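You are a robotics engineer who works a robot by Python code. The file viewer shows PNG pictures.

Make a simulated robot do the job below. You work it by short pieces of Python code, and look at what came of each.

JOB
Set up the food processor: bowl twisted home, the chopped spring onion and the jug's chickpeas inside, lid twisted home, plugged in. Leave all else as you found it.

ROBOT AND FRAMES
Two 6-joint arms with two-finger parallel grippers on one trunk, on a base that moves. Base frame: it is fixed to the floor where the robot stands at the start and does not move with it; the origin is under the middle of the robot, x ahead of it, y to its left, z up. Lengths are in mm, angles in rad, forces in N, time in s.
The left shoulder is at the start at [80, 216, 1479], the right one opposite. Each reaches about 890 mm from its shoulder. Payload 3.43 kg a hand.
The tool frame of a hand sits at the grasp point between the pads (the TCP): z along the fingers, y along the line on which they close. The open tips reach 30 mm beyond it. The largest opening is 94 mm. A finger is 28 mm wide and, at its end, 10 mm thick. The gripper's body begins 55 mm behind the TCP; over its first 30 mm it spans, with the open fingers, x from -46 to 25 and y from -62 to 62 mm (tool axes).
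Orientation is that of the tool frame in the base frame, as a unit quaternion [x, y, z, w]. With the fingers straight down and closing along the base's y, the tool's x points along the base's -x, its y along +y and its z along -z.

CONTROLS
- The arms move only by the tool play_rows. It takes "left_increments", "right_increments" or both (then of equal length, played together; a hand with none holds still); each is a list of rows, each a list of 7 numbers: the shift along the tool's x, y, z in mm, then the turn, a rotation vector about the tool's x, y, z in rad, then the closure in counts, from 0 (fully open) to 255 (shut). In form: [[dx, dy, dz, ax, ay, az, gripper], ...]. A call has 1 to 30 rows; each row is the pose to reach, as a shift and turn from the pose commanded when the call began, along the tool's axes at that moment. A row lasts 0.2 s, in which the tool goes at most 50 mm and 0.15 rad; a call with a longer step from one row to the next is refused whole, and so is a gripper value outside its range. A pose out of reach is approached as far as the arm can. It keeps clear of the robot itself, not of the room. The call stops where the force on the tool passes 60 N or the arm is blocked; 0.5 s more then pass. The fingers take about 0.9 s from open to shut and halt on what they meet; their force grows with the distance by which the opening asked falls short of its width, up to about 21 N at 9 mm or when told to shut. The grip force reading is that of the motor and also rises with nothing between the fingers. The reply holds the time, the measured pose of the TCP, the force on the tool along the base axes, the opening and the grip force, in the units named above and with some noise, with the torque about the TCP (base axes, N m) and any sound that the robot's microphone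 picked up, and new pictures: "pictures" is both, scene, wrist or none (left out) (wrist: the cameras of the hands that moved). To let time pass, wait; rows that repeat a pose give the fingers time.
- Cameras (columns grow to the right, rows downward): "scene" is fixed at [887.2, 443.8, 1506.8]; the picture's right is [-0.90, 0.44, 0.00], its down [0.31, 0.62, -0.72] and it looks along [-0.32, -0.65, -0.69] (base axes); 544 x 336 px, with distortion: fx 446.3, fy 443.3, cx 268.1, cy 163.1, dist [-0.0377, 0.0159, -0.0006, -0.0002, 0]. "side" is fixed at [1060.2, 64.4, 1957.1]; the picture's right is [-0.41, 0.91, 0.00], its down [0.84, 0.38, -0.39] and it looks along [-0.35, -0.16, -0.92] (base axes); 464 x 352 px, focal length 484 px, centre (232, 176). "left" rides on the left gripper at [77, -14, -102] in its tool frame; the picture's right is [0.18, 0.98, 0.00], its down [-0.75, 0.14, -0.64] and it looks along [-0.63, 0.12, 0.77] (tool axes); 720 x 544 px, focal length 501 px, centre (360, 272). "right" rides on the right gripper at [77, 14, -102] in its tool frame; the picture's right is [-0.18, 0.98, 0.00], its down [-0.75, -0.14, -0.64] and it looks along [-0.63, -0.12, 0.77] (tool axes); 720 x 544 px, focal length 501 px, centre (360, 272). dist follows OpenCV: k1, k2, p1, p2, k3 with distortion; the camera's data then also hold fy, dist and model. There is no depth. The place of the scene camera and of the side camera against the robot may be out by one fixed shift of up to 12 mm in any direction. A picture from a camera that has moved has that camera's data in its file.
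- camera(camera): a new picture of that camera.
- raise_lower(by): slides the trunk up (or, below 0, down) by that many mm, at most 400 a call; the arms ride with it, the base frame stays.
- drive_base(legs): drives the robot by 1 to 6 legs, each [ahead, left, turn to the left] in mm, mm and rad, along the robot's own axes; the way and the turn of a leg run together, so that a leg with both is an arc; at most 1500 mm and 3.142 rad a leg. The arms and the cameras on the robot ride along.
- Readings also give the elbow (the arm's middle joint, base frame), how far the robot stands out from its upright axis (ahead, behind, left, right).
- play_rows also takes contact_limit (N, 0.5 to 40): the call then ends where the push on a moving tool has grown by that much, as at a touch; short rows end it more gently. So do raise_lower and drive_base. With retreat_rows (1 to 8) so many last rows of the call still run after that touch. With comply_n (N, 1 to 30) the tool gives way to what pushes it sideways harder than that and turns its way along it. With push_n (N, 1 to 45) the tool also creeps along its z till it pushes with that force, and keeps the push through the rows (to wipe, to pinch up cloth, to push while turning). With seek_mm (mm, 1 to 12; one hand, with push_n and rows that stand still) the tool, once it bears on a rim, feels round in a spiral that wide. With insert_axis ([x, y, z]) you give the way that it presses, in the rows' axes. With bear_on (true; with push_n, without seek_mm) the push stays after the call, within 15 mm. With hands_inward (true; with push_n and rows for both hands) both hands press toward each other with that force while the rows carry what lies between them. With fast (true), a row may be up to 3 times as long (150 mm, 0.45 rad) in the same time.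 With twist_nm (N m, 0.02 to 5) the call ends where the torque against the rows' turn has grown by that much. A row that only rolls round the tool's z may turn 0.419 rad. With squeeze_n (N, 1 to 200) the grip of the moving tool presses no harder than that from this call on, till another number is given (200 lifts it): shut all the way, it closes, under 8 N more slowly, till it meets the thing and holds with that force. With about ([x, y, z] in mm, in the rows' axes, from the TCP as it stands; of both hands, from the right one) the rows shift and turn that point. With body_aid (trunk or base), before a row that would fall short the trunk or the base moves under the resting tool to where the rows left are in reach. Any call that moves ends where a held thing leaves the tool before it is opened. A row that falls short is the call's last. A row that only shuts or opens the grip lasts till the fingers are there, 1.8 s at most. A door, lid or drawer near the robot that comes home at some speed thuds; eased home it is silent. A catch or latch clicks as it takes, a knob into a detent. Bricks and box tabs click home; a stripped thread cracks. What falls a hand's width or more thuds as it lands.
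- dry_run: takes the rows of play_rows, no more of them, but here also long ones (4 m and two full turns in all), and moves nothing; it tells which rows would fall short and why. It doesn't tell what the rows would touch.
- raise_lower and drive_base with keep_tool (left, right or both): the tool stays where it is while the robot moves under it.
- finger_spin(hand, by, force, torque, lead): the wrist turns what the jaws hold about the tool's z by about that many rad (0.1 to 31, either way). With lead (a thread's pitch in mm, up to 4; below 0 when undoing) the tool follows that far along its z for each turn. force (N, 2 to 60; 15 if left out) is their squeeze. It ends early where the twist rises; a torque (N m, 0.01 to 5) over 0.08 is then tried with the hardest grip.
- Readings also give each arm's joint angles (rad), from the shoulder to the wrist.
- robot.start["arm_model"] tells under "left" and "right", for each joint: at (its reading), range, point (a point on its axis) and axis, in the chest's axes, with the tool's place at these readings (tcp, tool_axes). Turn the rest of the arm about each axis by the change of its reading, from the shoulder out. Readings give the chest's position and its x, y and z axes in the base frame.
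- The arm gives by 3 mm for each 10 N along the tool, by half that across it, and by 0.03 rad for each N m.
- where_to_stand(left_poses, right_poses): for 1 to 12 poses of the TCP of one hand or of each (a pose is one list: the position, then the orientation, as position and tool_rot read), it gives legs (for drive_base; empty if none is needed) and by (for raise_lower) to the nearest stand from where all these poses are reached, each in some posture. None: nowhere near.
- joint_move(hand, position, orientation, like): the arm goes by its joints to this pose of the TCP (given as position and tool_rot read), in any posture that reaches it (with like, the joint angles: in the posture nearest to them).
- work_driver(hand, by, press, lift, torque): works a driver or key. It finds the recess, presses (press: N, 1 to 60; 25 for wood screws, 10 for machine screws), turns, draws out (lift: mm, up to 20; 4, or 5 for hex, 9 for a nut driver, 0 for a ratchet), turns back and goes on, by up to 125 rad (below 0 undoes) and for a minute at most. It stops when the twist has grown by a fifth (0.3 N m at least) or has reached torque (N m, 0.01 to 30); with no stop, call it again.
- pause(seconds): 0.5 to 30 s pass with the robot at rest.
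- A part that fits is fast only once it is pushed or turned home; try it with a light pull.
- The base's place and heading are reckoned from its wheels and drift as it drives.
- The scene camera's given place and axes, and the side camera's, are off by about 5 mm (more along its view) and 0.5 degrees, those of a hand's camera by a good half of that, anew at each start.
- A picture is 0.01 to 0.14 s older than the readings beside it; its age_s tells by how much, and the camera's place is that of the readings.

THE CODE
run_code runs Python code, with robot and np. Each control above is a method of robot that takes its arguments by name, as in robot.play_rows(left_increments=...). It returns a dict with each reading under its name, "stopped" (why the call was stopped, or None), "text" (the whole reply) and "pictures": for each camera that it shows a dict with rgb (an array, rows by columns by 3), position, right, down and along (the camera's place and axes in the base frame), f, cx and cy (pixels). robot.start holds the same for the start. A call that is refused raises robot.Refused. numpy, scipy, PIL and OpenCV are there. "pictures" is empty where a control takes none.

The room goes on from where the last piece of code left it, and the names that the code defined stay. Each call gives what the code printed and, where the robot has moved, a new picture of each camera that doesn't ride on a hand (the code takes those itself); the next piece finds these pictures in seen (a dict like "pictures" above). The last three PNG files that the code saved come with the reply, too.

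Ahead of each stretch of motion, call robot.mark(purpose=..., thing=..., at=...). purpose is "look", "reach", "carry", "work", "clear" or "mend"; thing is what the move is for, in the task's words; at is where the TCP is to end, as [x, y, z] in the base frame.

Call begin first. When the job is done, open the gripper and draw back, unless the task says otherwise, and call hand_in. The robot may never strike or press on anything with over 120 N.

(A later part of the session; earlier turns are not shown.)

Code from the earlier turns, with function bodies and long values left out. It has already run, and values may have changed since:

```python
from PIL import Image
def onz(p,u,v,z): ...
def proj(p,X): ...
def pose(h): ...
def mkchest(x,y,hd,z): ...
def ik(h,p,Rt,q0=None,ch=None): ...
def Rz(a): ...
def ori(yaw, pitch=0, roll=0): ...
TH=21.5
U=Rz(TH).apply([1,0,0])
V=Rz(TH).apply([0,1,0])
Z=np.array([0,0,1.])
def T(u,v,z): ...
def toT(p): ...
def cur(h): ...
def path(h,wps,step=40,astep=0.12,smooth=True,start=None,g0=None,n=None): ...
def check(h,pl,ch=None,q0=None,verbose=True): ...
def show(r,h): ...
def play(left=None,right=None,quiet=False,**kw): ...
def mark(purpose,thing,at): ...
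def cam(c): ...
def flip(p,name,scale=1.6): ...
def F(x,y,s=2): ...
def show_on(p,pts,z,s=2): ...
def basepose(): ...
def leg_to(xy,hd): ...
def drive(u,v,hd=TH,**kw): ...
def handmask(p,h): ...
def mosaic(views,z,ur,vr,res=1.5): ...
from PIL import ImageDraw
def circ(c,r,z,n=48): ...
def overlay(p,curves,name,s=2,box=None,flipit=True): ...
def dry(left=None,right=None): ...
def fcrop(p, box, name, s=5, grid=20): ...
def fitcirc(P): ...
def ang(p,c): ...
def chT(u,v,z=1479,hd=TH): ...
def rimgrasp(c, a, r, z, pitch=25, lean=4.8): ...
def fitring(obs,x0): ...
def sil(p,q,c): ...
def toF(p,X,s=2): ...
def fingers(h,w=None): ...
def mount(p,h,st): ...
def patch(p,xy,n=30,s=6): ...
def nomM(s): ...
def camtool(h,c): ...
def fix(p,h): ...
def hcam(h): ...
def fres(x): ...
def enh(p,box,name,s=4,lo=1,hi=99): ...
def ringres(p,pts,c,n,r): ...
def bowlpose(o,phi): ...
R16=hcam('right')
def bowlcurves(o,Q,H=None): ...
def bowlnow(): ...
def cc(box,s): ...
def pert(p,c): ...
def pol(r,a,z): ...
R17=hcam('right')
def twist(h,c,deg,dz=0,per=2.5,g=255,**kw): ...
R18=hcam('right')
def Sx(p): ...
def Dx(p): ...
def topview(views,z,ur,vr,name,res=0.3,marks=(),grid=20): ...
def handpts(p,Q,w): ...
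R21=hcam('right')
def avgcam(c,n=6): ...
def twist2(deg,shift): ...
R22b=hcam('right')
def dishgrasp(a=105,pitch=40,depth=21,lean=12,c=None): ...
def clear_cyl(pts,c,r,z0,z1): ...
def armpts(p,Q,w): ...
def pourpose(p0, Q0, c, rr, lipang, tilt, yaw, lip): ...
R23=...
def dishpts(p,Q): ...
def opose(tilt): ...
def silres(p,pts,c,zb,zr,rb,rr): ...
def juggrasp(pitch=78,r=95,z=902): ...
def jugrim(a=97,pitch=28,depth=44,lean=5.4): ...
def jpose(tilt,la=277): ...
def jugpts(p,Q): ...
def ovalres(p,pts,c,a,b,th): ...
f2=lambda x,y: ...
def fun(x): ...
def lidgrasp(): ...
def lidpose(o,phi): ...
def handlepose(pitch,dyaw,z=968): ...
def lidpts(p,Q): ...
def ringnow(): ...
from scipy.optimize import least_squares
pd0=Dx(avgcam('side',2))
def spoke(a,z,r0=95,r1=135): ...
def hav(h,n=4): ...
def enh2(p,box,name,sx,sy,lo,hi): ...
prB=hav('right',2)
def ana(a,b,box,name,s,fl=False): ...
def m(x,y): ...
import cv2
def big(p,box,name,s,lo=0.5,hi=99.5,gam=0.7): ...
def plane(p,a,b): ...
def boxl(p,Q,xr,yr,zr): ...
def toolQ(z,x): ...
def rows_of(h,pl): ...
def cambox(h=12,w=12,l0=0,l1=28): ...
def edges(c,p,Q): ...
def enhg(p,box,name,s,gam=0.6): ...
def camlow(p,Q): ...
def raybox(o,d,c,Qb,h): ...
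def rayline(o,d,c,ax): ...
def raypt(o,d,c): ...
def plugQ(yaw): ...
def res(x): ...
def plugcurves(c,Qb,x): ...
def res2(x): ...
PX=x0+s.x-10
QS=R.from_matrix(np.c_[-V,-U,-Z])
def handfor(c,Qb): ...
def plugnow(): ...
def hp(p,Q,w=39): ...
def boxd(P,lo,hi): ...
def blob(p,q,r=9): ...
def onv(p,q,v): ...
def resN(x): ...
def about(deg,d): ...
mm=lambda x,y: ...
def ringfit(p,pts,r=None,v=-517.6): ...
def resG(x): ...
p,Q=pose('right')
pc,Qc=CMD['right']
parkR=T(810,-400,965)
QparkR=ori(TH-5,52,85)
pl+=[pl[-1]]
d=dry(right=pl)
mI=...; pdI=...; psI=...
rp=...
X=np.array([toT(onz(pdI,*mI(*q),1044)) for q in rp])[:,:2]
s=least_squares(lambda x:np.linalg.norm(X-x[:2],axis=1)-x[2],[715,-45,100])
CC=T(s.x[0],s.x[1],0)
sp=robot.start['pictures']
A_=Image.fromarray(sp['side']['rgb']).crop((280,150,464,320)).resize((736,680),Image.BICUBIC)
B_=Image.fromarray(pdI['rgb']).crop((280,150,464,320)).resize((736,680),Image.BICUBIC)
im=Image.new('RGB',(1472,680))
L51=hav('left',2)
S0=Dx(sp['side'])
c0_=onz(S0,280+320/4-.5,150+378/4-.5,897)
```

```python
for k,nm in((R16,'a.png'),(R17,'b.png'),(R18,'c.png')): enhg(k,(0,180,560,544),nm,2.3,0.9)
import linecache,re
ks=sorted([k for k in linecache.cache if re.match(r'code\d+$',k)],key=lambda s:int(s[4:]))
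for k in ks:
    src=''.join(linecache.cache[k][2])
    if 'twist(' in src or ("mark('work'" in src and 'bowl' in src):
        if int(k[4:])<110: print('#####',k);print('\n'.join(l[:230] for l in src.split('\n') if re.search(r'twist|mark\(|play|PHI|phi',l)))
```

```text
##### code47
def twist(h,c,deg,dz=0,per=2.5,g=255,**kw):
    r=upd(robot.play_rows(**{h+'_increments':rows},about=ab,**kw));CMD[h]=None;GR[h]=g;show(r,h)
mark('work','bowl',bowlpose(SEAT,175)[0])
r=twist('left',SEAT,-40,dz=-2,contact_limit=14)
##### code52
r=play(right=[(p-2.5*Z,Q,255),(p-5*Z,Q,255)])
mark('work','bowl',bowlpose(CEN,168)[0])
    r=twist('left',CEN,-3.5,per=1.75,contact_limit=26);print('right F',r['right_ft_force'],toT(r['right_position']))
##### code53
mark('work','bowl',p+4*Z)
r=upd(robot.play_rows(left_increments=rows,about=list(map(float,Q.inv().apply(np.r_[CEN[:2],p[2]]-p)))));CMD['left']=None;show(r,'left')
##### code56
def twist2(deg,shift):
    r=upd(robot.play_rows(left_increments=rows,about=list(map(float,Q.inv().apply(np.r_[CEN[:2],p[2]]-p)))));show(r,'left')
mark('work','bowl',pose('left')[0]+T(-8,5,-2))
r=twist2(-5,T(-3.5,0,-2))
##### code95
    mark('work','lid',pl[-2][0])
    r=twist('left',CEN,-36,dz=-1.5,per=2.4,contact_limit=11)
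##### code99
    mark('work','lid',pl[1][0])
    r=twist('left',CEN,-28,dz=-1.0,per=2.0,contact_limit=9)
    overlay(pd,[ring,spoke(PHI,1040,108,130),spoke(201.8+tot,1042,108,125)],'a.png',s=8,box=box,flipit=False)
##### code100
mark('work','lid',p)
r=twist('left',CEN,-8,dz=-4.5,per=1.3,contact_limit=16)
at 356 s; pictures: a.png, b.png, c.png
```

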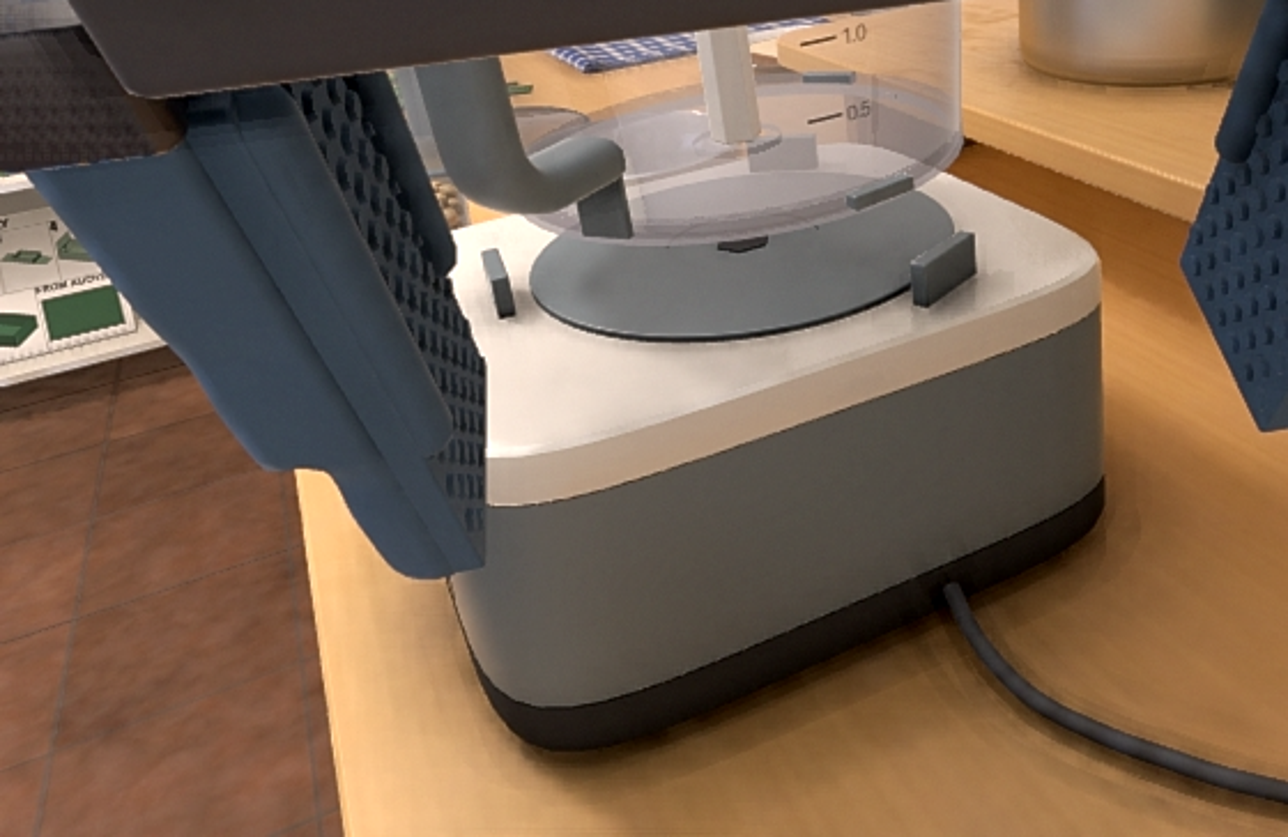

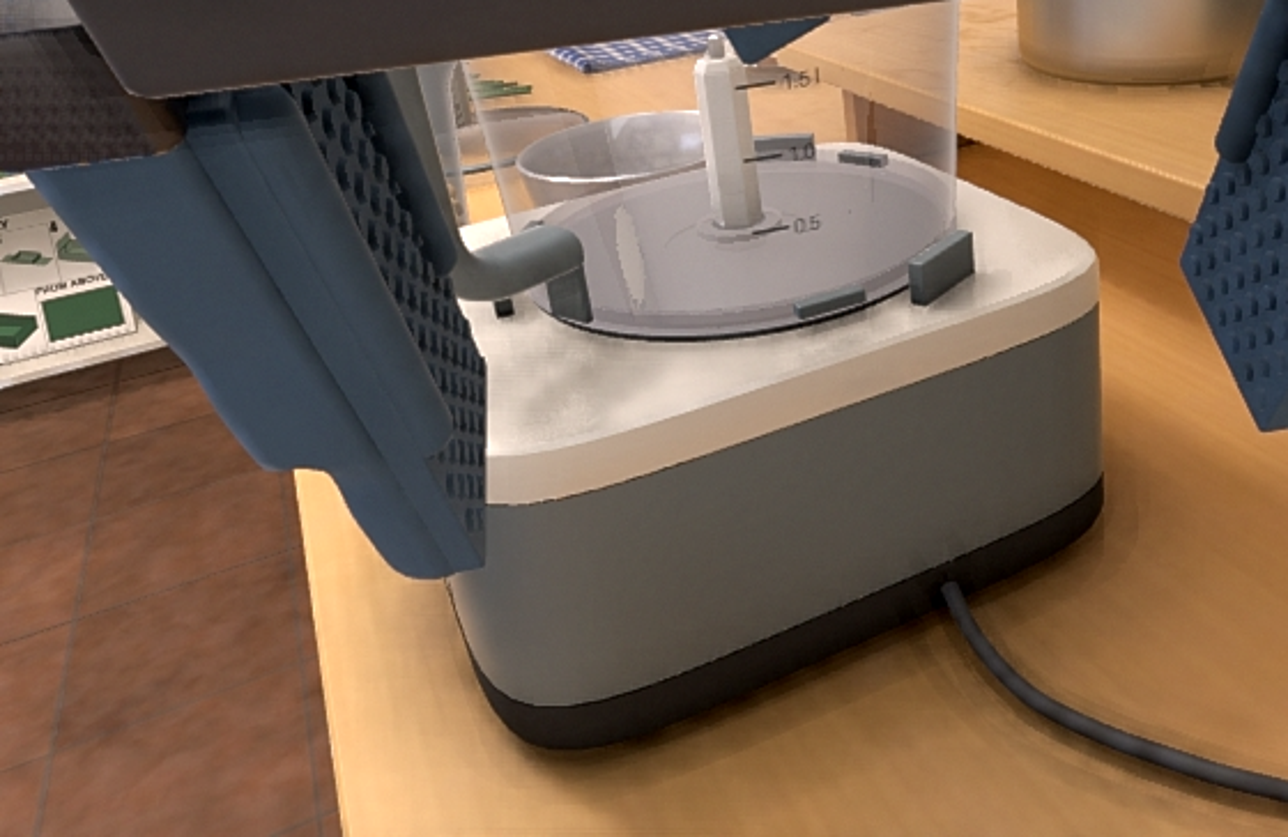

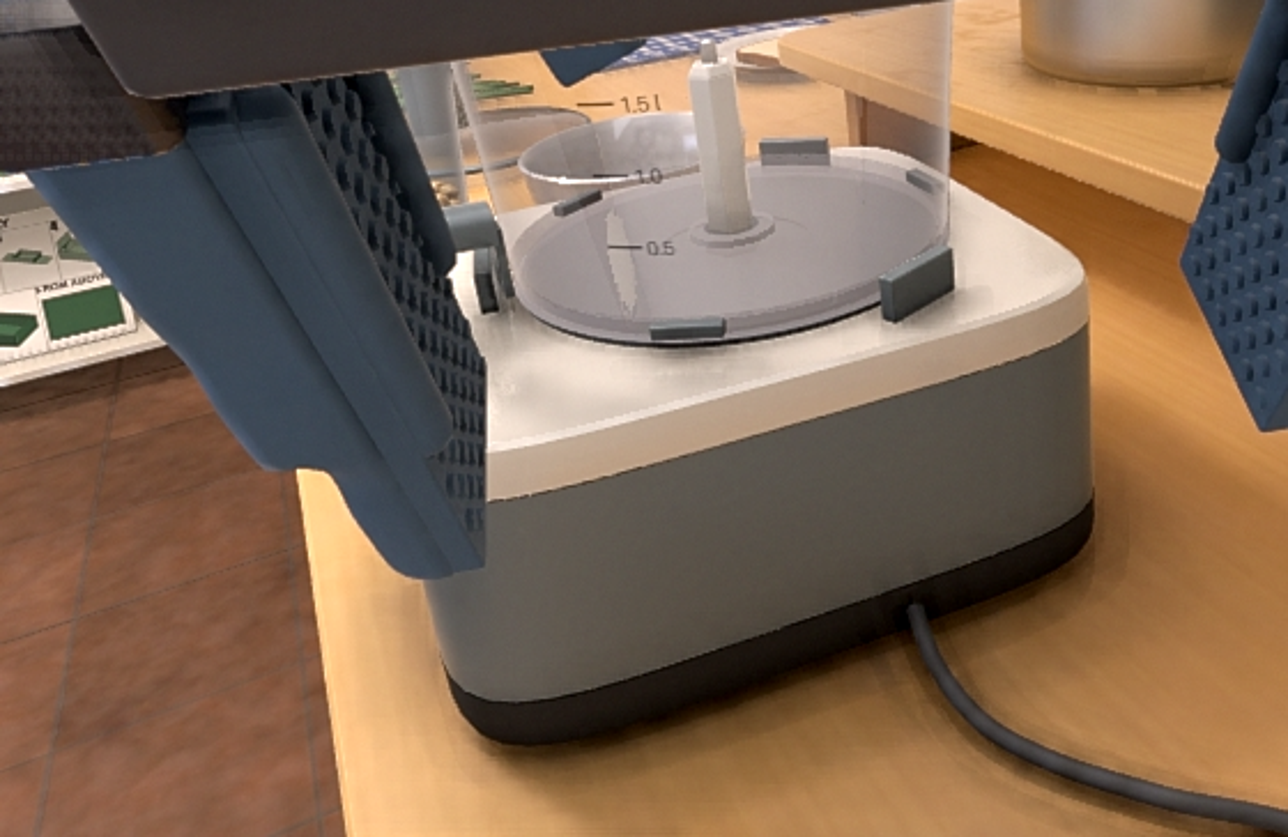

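```python
def polar(p,c,z,r0,r1,a0,a1,res=0.125):
    A=np.arange(a1,a0,-res);Rr_=np.arange(r1,r0,-0.25)
    aa,rr=np.meshgrid(np.radians(A+TH),Rr_);P=np.c_[c[0]+(rr*np.cos(aa)).ravel(),c[1]+(rr*np.sin(aa)).ravel(),np.full(aa.size,z)]
    uv=proj(p,P).reshape(*aa.shape,2).astype(np.float32)
    return cv2.remap(p['rgb'],uv[...,0],uv[...,1],cv2.INTER_CUBIC)
ims=[]
for p_,c_ in((pd0,T(715.3,-44.6,0)),(pdI,CC)):
    ims.append(polar(p_,c_,1043,85,140,125,215))
im=Image.fromarray(np.vstack(ims)).resize((1440,880),Image.BICUBIC);d=ImageDraw.Draw(im)
for a in range(125,216,5): x=(215-a)*16;d.line([x,0,x,12],fill=(255,255,0));d.line([x,434,x,446],fill=(255,255,0));d.text((x+2,12),str(a),fill=(255,255,0))
im.save('a.png')
```

```text
at 356 s; pictures: a.png
```

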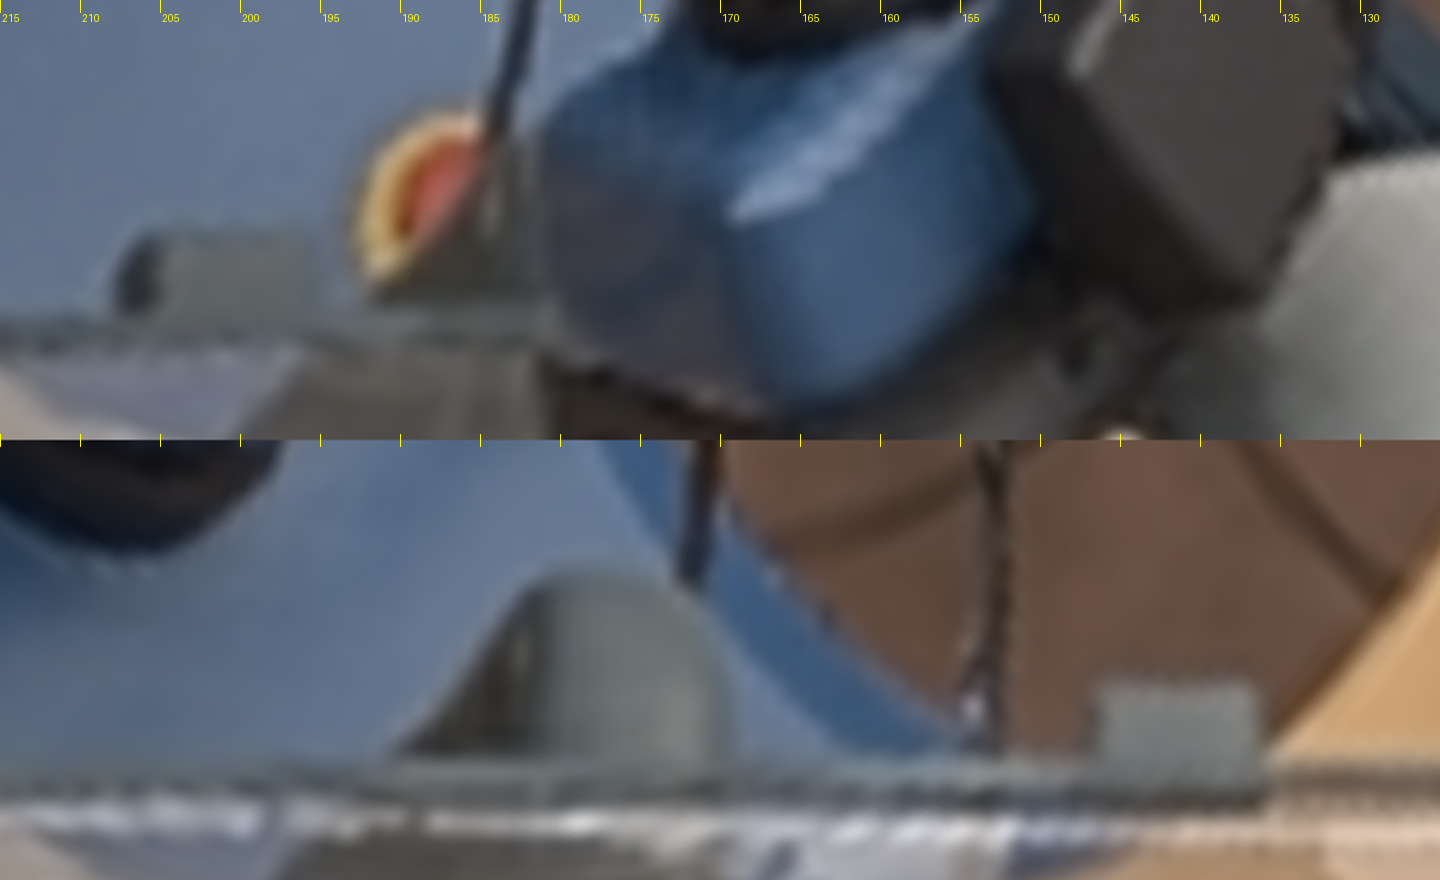

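```python
mB=lambda x,y:(720-(x/2.3)-0.5,544-(180+y/2.3)-0.5)
def rel(p,lugs,blocks,zl=901.5,zb=907):
    Lp=np.array([toT(onz(p,*mB(*q),zl))[:2] for q in lugs]);Bp=np.array([toT(onz(p,*mB(*q),zb))[:2] for q in blocks])
    out=[]
    for P in(Lp,Bp):
        def f(x): 
            a=np.radians(x[2]+120*np.arange(len(P)));return (P-x[:2]-x[3]*np.c_[np.cos(a),np.sin(a)]).ravel()
        d=P[0]-np.array([718,-45]);s=least_squares(f,[718,-45,np.degrees(np.arctan2(d[1],d[0])),90]);out.append(s.x);print(s.x.round(1),np.abs(s.fun).max().round(1))
    return out[0][2]-out[1][2]
print(rel(R17,[(830,303),(863,158)],[(941,246),(787,137),(497,262)][:2]))
print(rel(R18,[(688,328),(920,180),(578,203)],[(916,263),(795,141)]))
print(rel(R16,[(830,303),(863,158)],[(943,246),(783,138),(496,265)]))
```

```text
[719.2 -44.6 -92.8  87.3] 0.0
[723.7 -41.6 -65.8  92.5] 0.0
-27.081559471089548
[ 715.   -44.9 -121.3   85.3] 0.7
[717.  -43.5 -70.8  92.9] 0.0
-50.44159257440499
[718.7 -44.  -92.8  87. ] 0.0
[721.1 -42.4 -64.5  93.1] 1.2
-28.299580225441332
at 356 s; pictures: none, as the robot has not moved
```

```python
def pol2(p,c,z,r0,r1,a0,a1,res=0.1):
    return polar(p,c,z,r0,r1,a0,a1,res)
mp={}
for k,nm in((R18,'a.png'),(R23,'b.png'),(R17,'c.png')):
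    mp[nm]=enhg(k,(190,215,450,360),nm,5.4,0.9)
    print(toT(k['position']))
```

```text
[ 572.9 -440.9 1059.3]
[ 539.4 -412.  1065.2]
[ 572.7 -441.6 1058.9]
at 356 s; pictures: a.png, b.png, c.png
```

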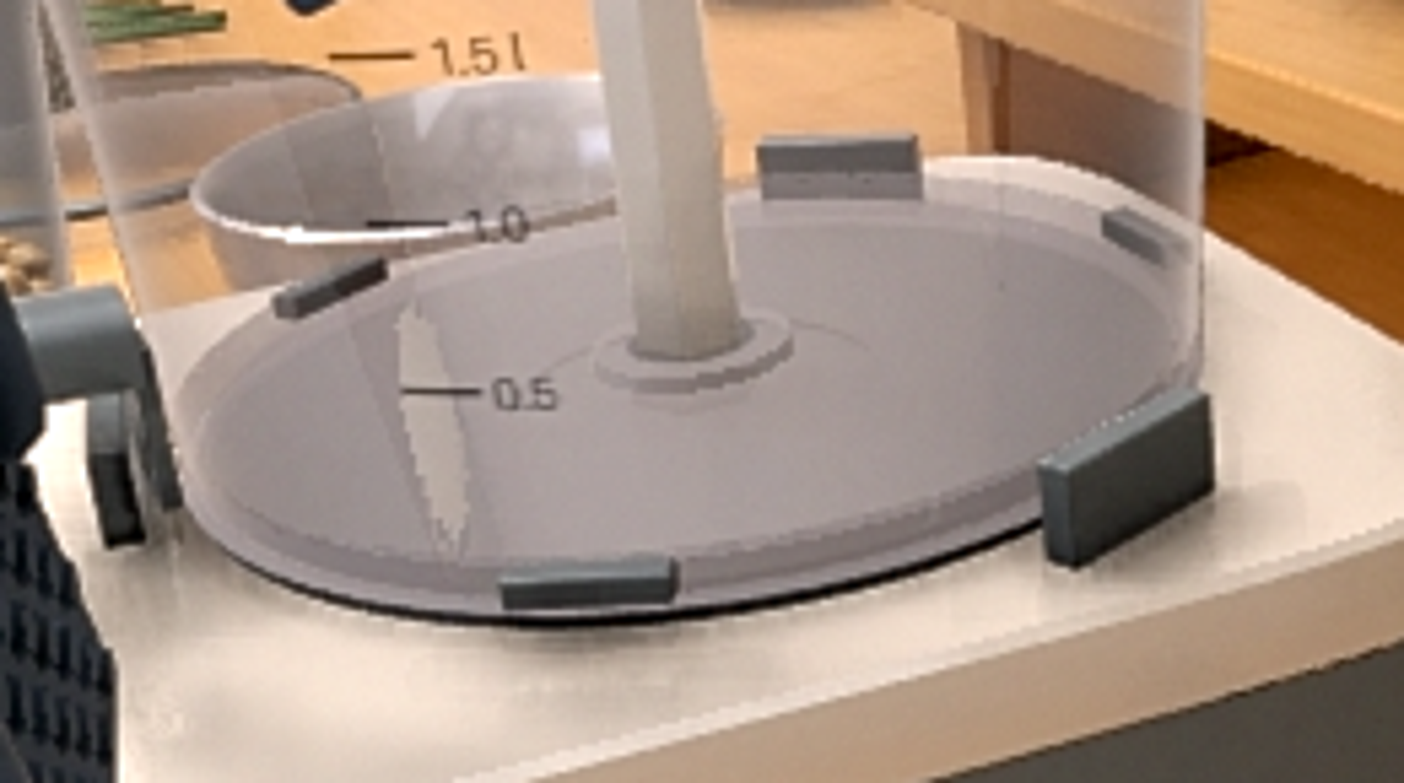

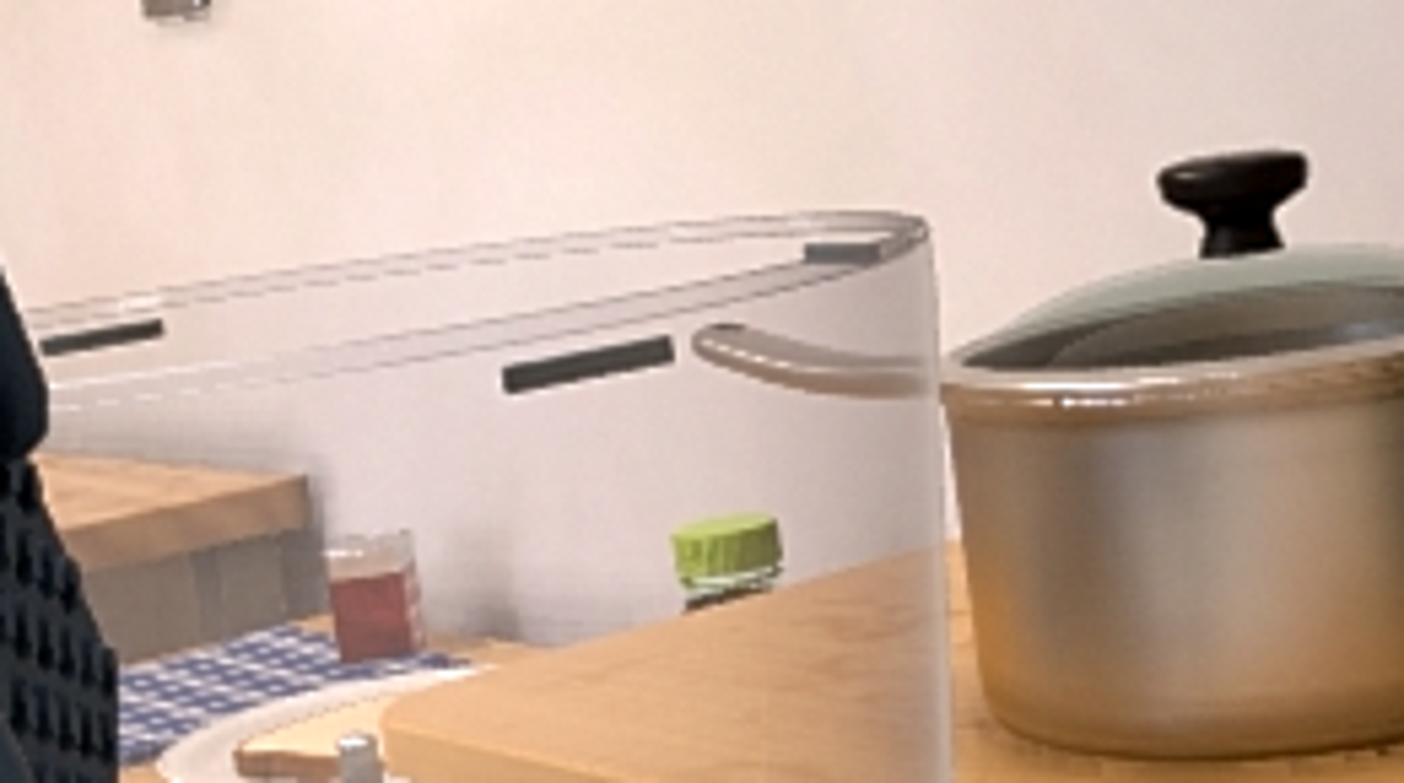

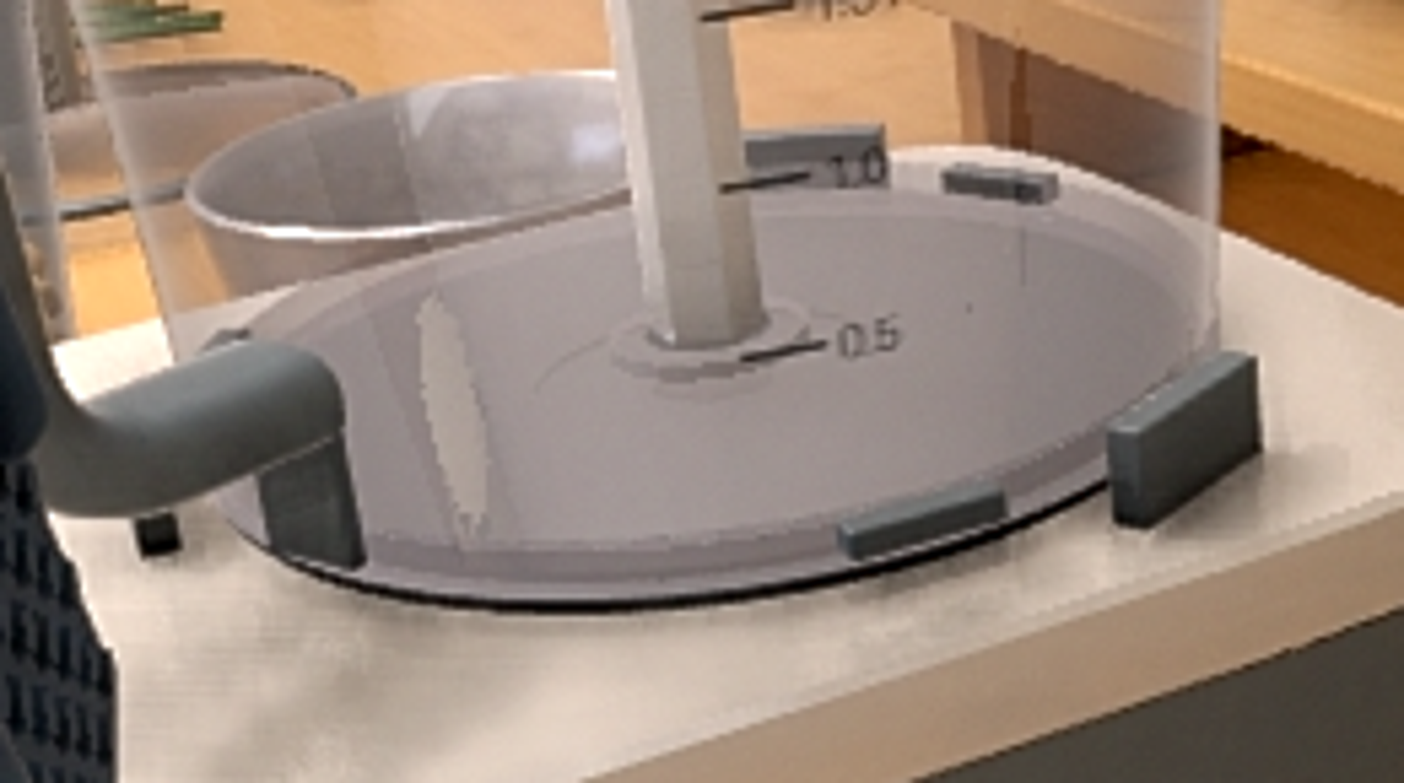

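```python
m18=mp['a.png'];m17=mp['c.png']
q=proj(R23,np.array([T(715,-100,900)]))[0];x,y=720-q[0],544-q[1];print(x,y)
m23=enhg(R23,(int(x-110),int(y-70),int(x+150),min(544,int(y+75))),'a.png',5.4,0.9)
q=proj(prB,np.array([T(715,-100,900)]))[0];x,y=720-q[0],544-q[1];print(x,y)
mBb=enhg(prB,(int(x-110),int(y-70),int(x+150),min(544,int(y+75))),'b.png',5.4,0.9)
```

```text
306.2133472418746 459.32086506695174
299.61567944766665 396.243557464359
at 356 s; pictures: a.png, b.png
```

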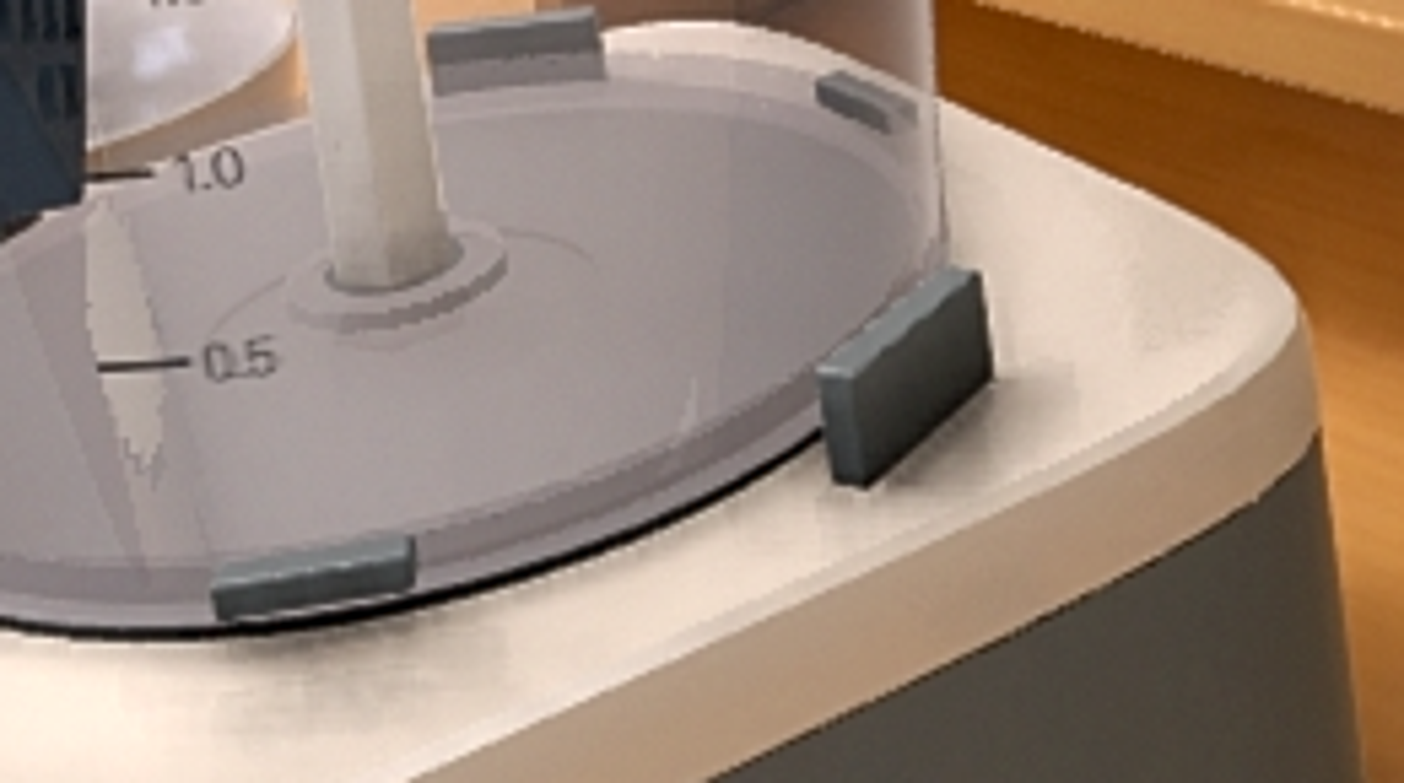

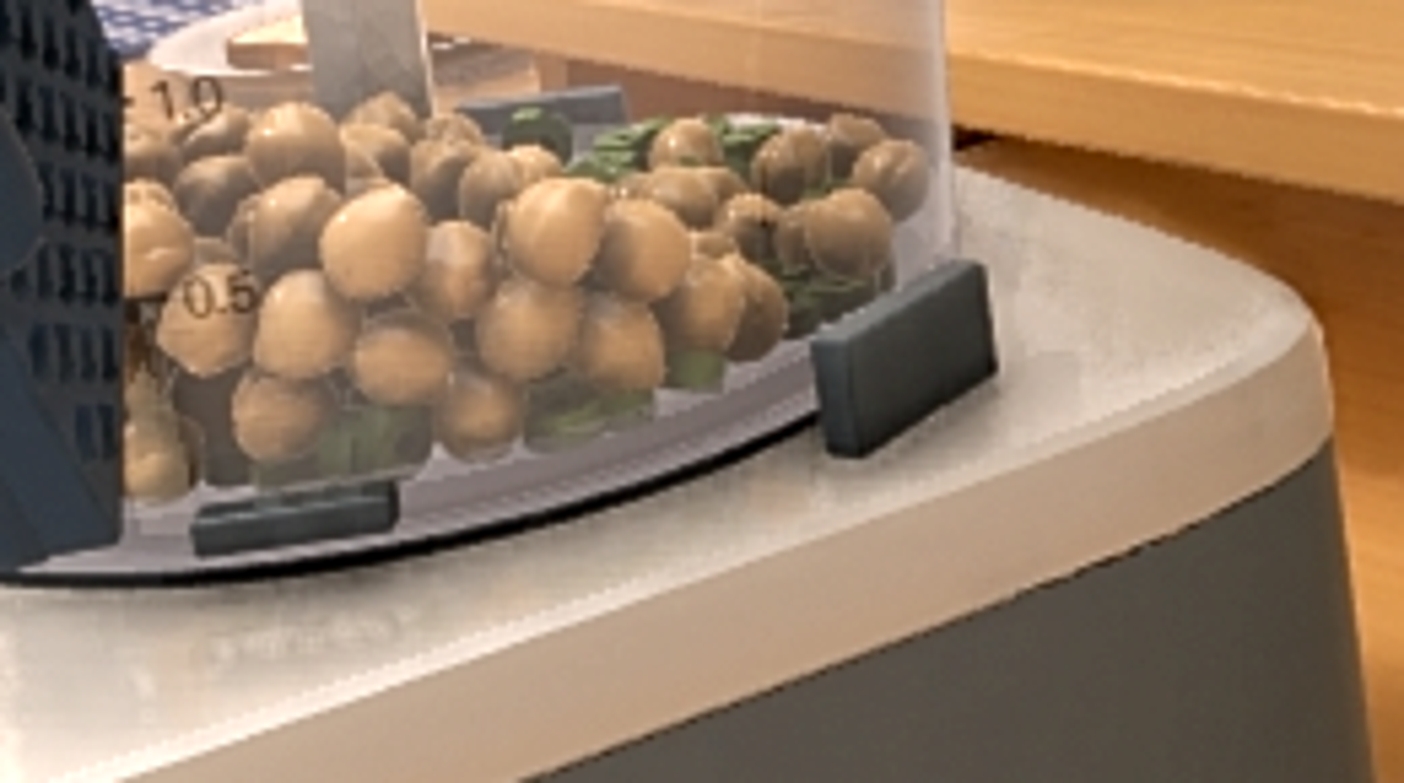

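```python
data={'seated':(R17,m17,[(853,561),(1007,518)],[(1143,528),(1262,450)],(691,352)),
'first twist':(R18,m18,[(504,610),(676,598)],[(1076,567),(1215,486)],(693,356)),
'held base':(R23,m23,[(219,619),(416,585)],[(866,488),(995,375)],(397,286)),
'after lid':(prB,mBb,[(198,557),(397,524)],[(862,457),(999,371)],None)}
for k,(p_,m_,lg,bl,cc_) in data.items():
    out=[]
    for zl in(897.5,899):
        Lp=np.array([toT(onz(p_,*m_(*q),zl))[:2] for q in lg]);Bp=np.array([toT(onz(p_,*m_(*q),893))[:2] for q in bl])
        d=np.linalg.norm(Lp.mean(0)-Bp.mean(0));r1,r2=88,95.5
        out.append((round(float(np.degrees(np.arccos((r1**2+r2**2-d*d)/(2*r1*r2)))),1),round(float(np.linalg.norm(np.diff(Lp,axis=0))),1),round(float(np.linalg.norm(np.diff(Bp,axis=0))),1)))
    print(k,out)
```

```text
seated [(27.5, 23.7, 30.8), (28.4, 23.5, 30.8)]
first twist [(51.5, 23.9, 31.6), (51.7, 23.7, 31.6)]
held base [(52.2, 23.4, 31.3), (52.5, 23.2, 31.3)]
after lid [(52.8, 23.7, 31.2), (53.1, 23.4, 31.2)]
at 356 s; pictures: none, as the robot has not moved
```

```python
pb,hb=basepose();ub,vb,_=toT(np.r_[pb,0])
mark('clear','food processor',pose('right')[0]-U*150)
r=drive(ub-150,vb,np.degrees(hb))
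pdZ=avgcam('side',4);psZ=avgcam('scene',4)
Image.fromarray(psZ['rgb']).resize((1360,840),Image.BICUBIC).save('a.png')
Image.fromarray(pdZ['rgb']).crop((110,120,464,352)).resize((1416,928),Image.BICUBIC).save('b.png')
flip(hav('right',2),'c.png',1.7)
```

```text
base [173.1  18.9   0. ] 22.4 None [152.9, 81.5, 1451.4]
left t 357.8 stop: None | pos [ 492.6  436.5 1106. ] T [ 618.3  225.6 1106. ] z [ 0.668  0.001 -0.744] y [-0.012  1.    -0.009] F [-0.6, -0.4, -1.1] M [0.03, -0.01, 0.03] w 94.2 g 0.0 q [0.152, -0.18, 0.0, 2.426, 0.346, -1.59, -0.396]
right t 357.8 stop: None | pos [ 756.3 -132.7  966.9] T [ 655.  -400.7  966.9] z [ 0.752  0.227 -0.619] y [0.567 0.255 0.783] F [-0.1, 0.1, 0.7] M [-0.04, -0.02, 0.0] w 91.2 g 0.0 q [0.688, -0.136, 0.0, 1.841, 0.56, -0.976, 0.756]
at 360 s; pictures: scene, side, a.png, b.png, c.png
```

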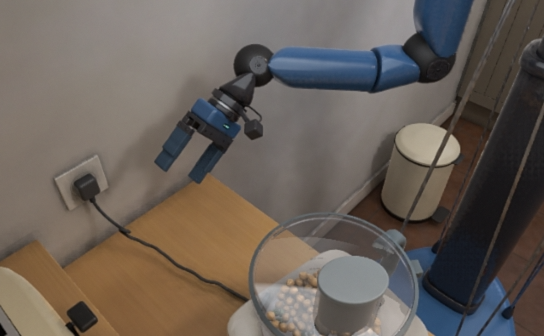

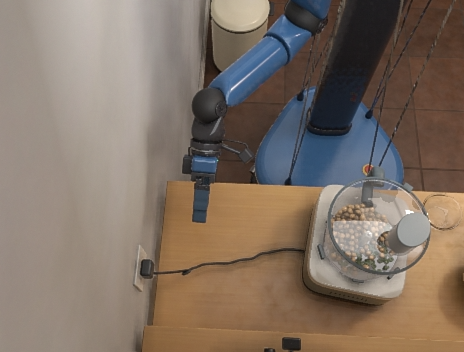

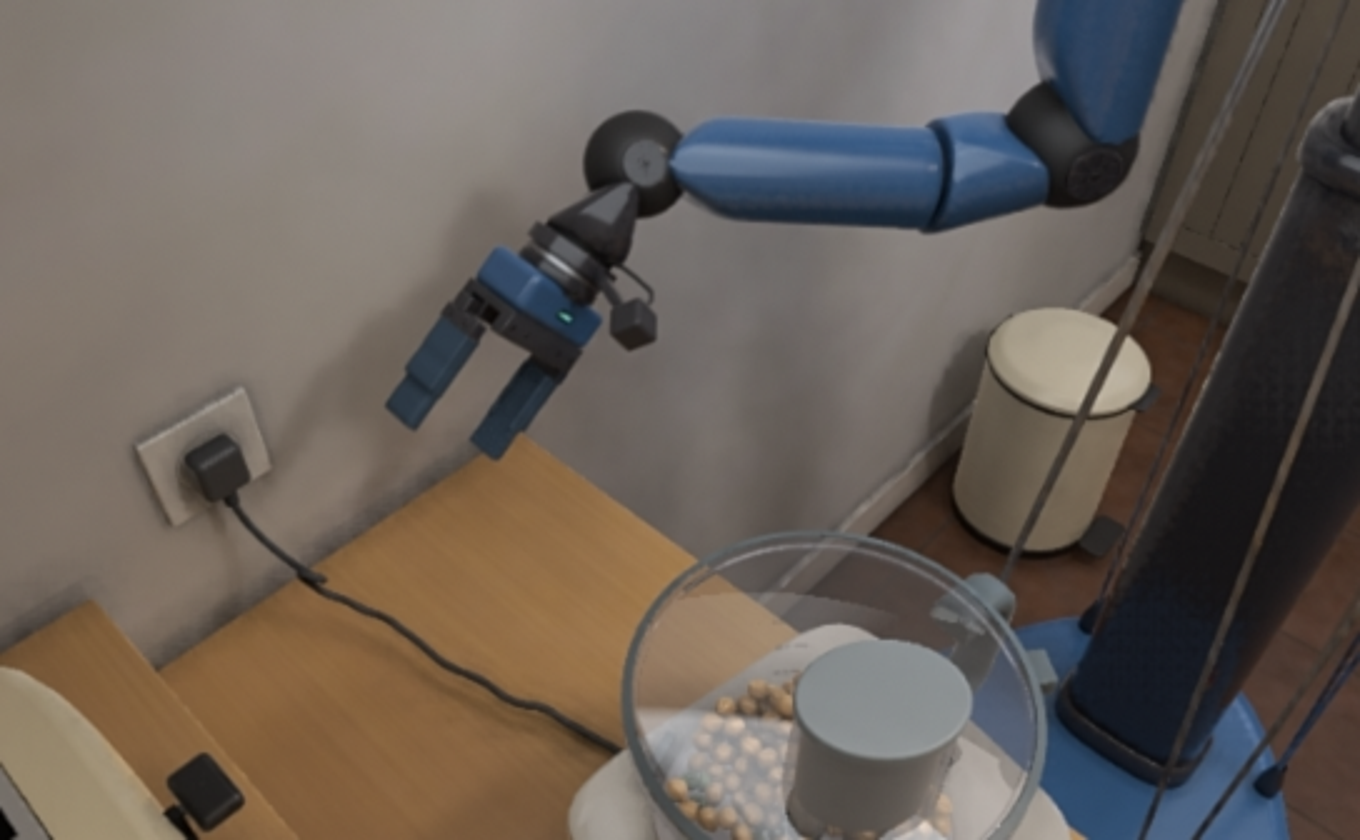

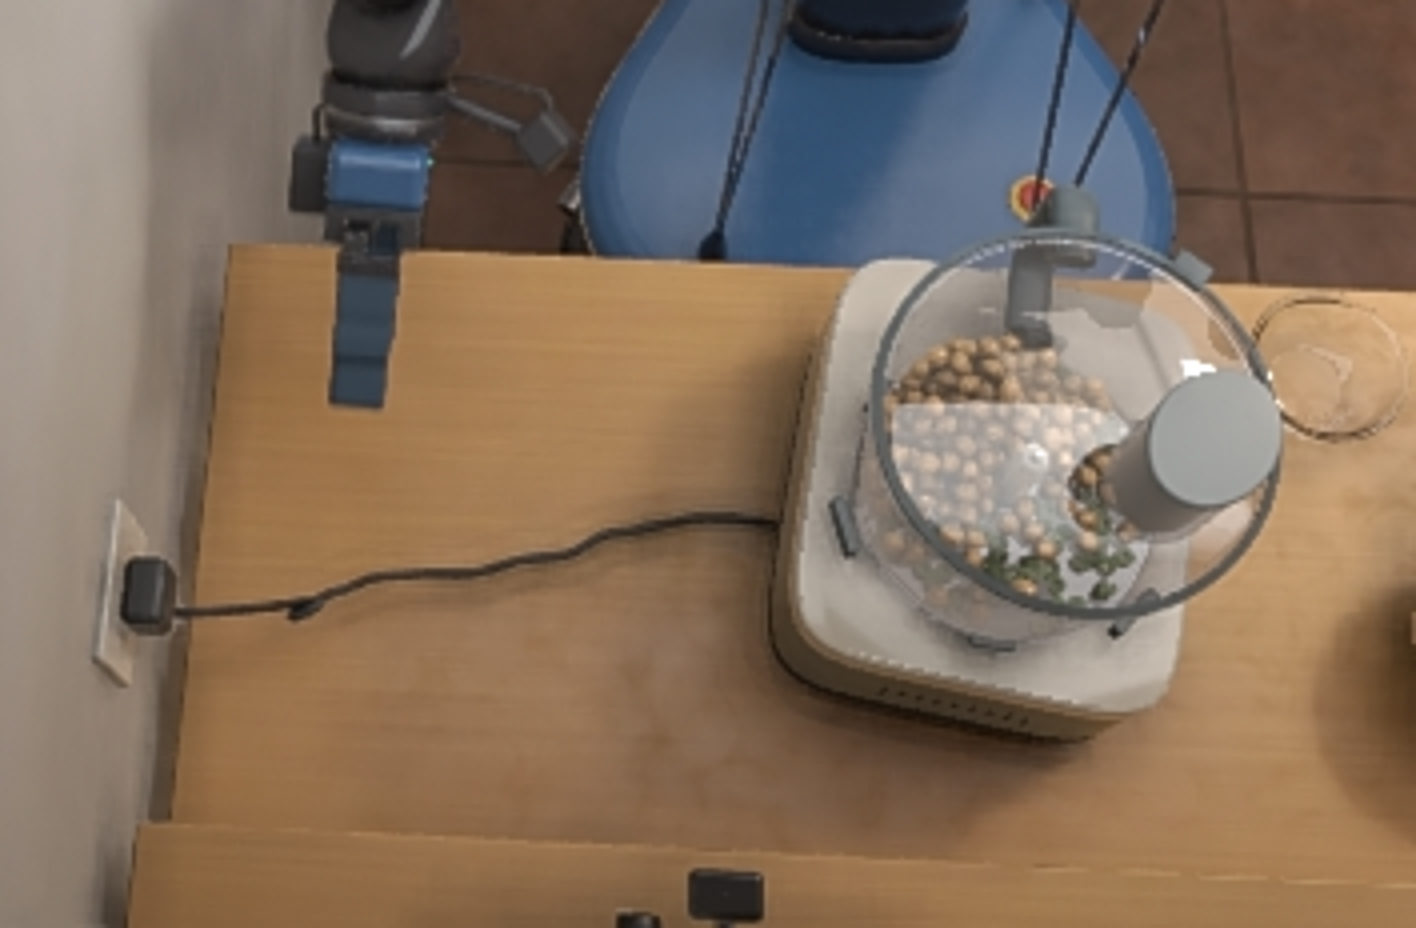

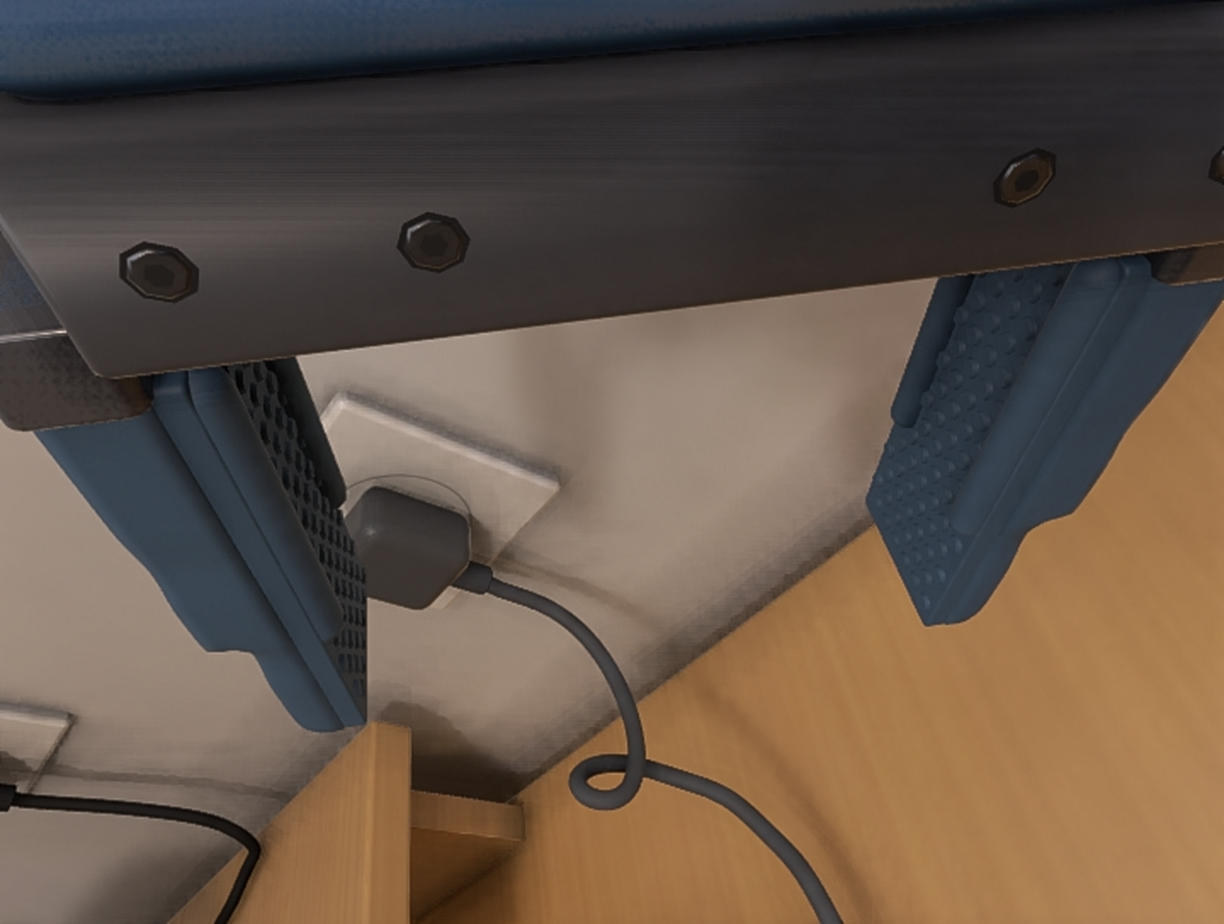

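Request:
hand_in()

```text
Handed in.
```

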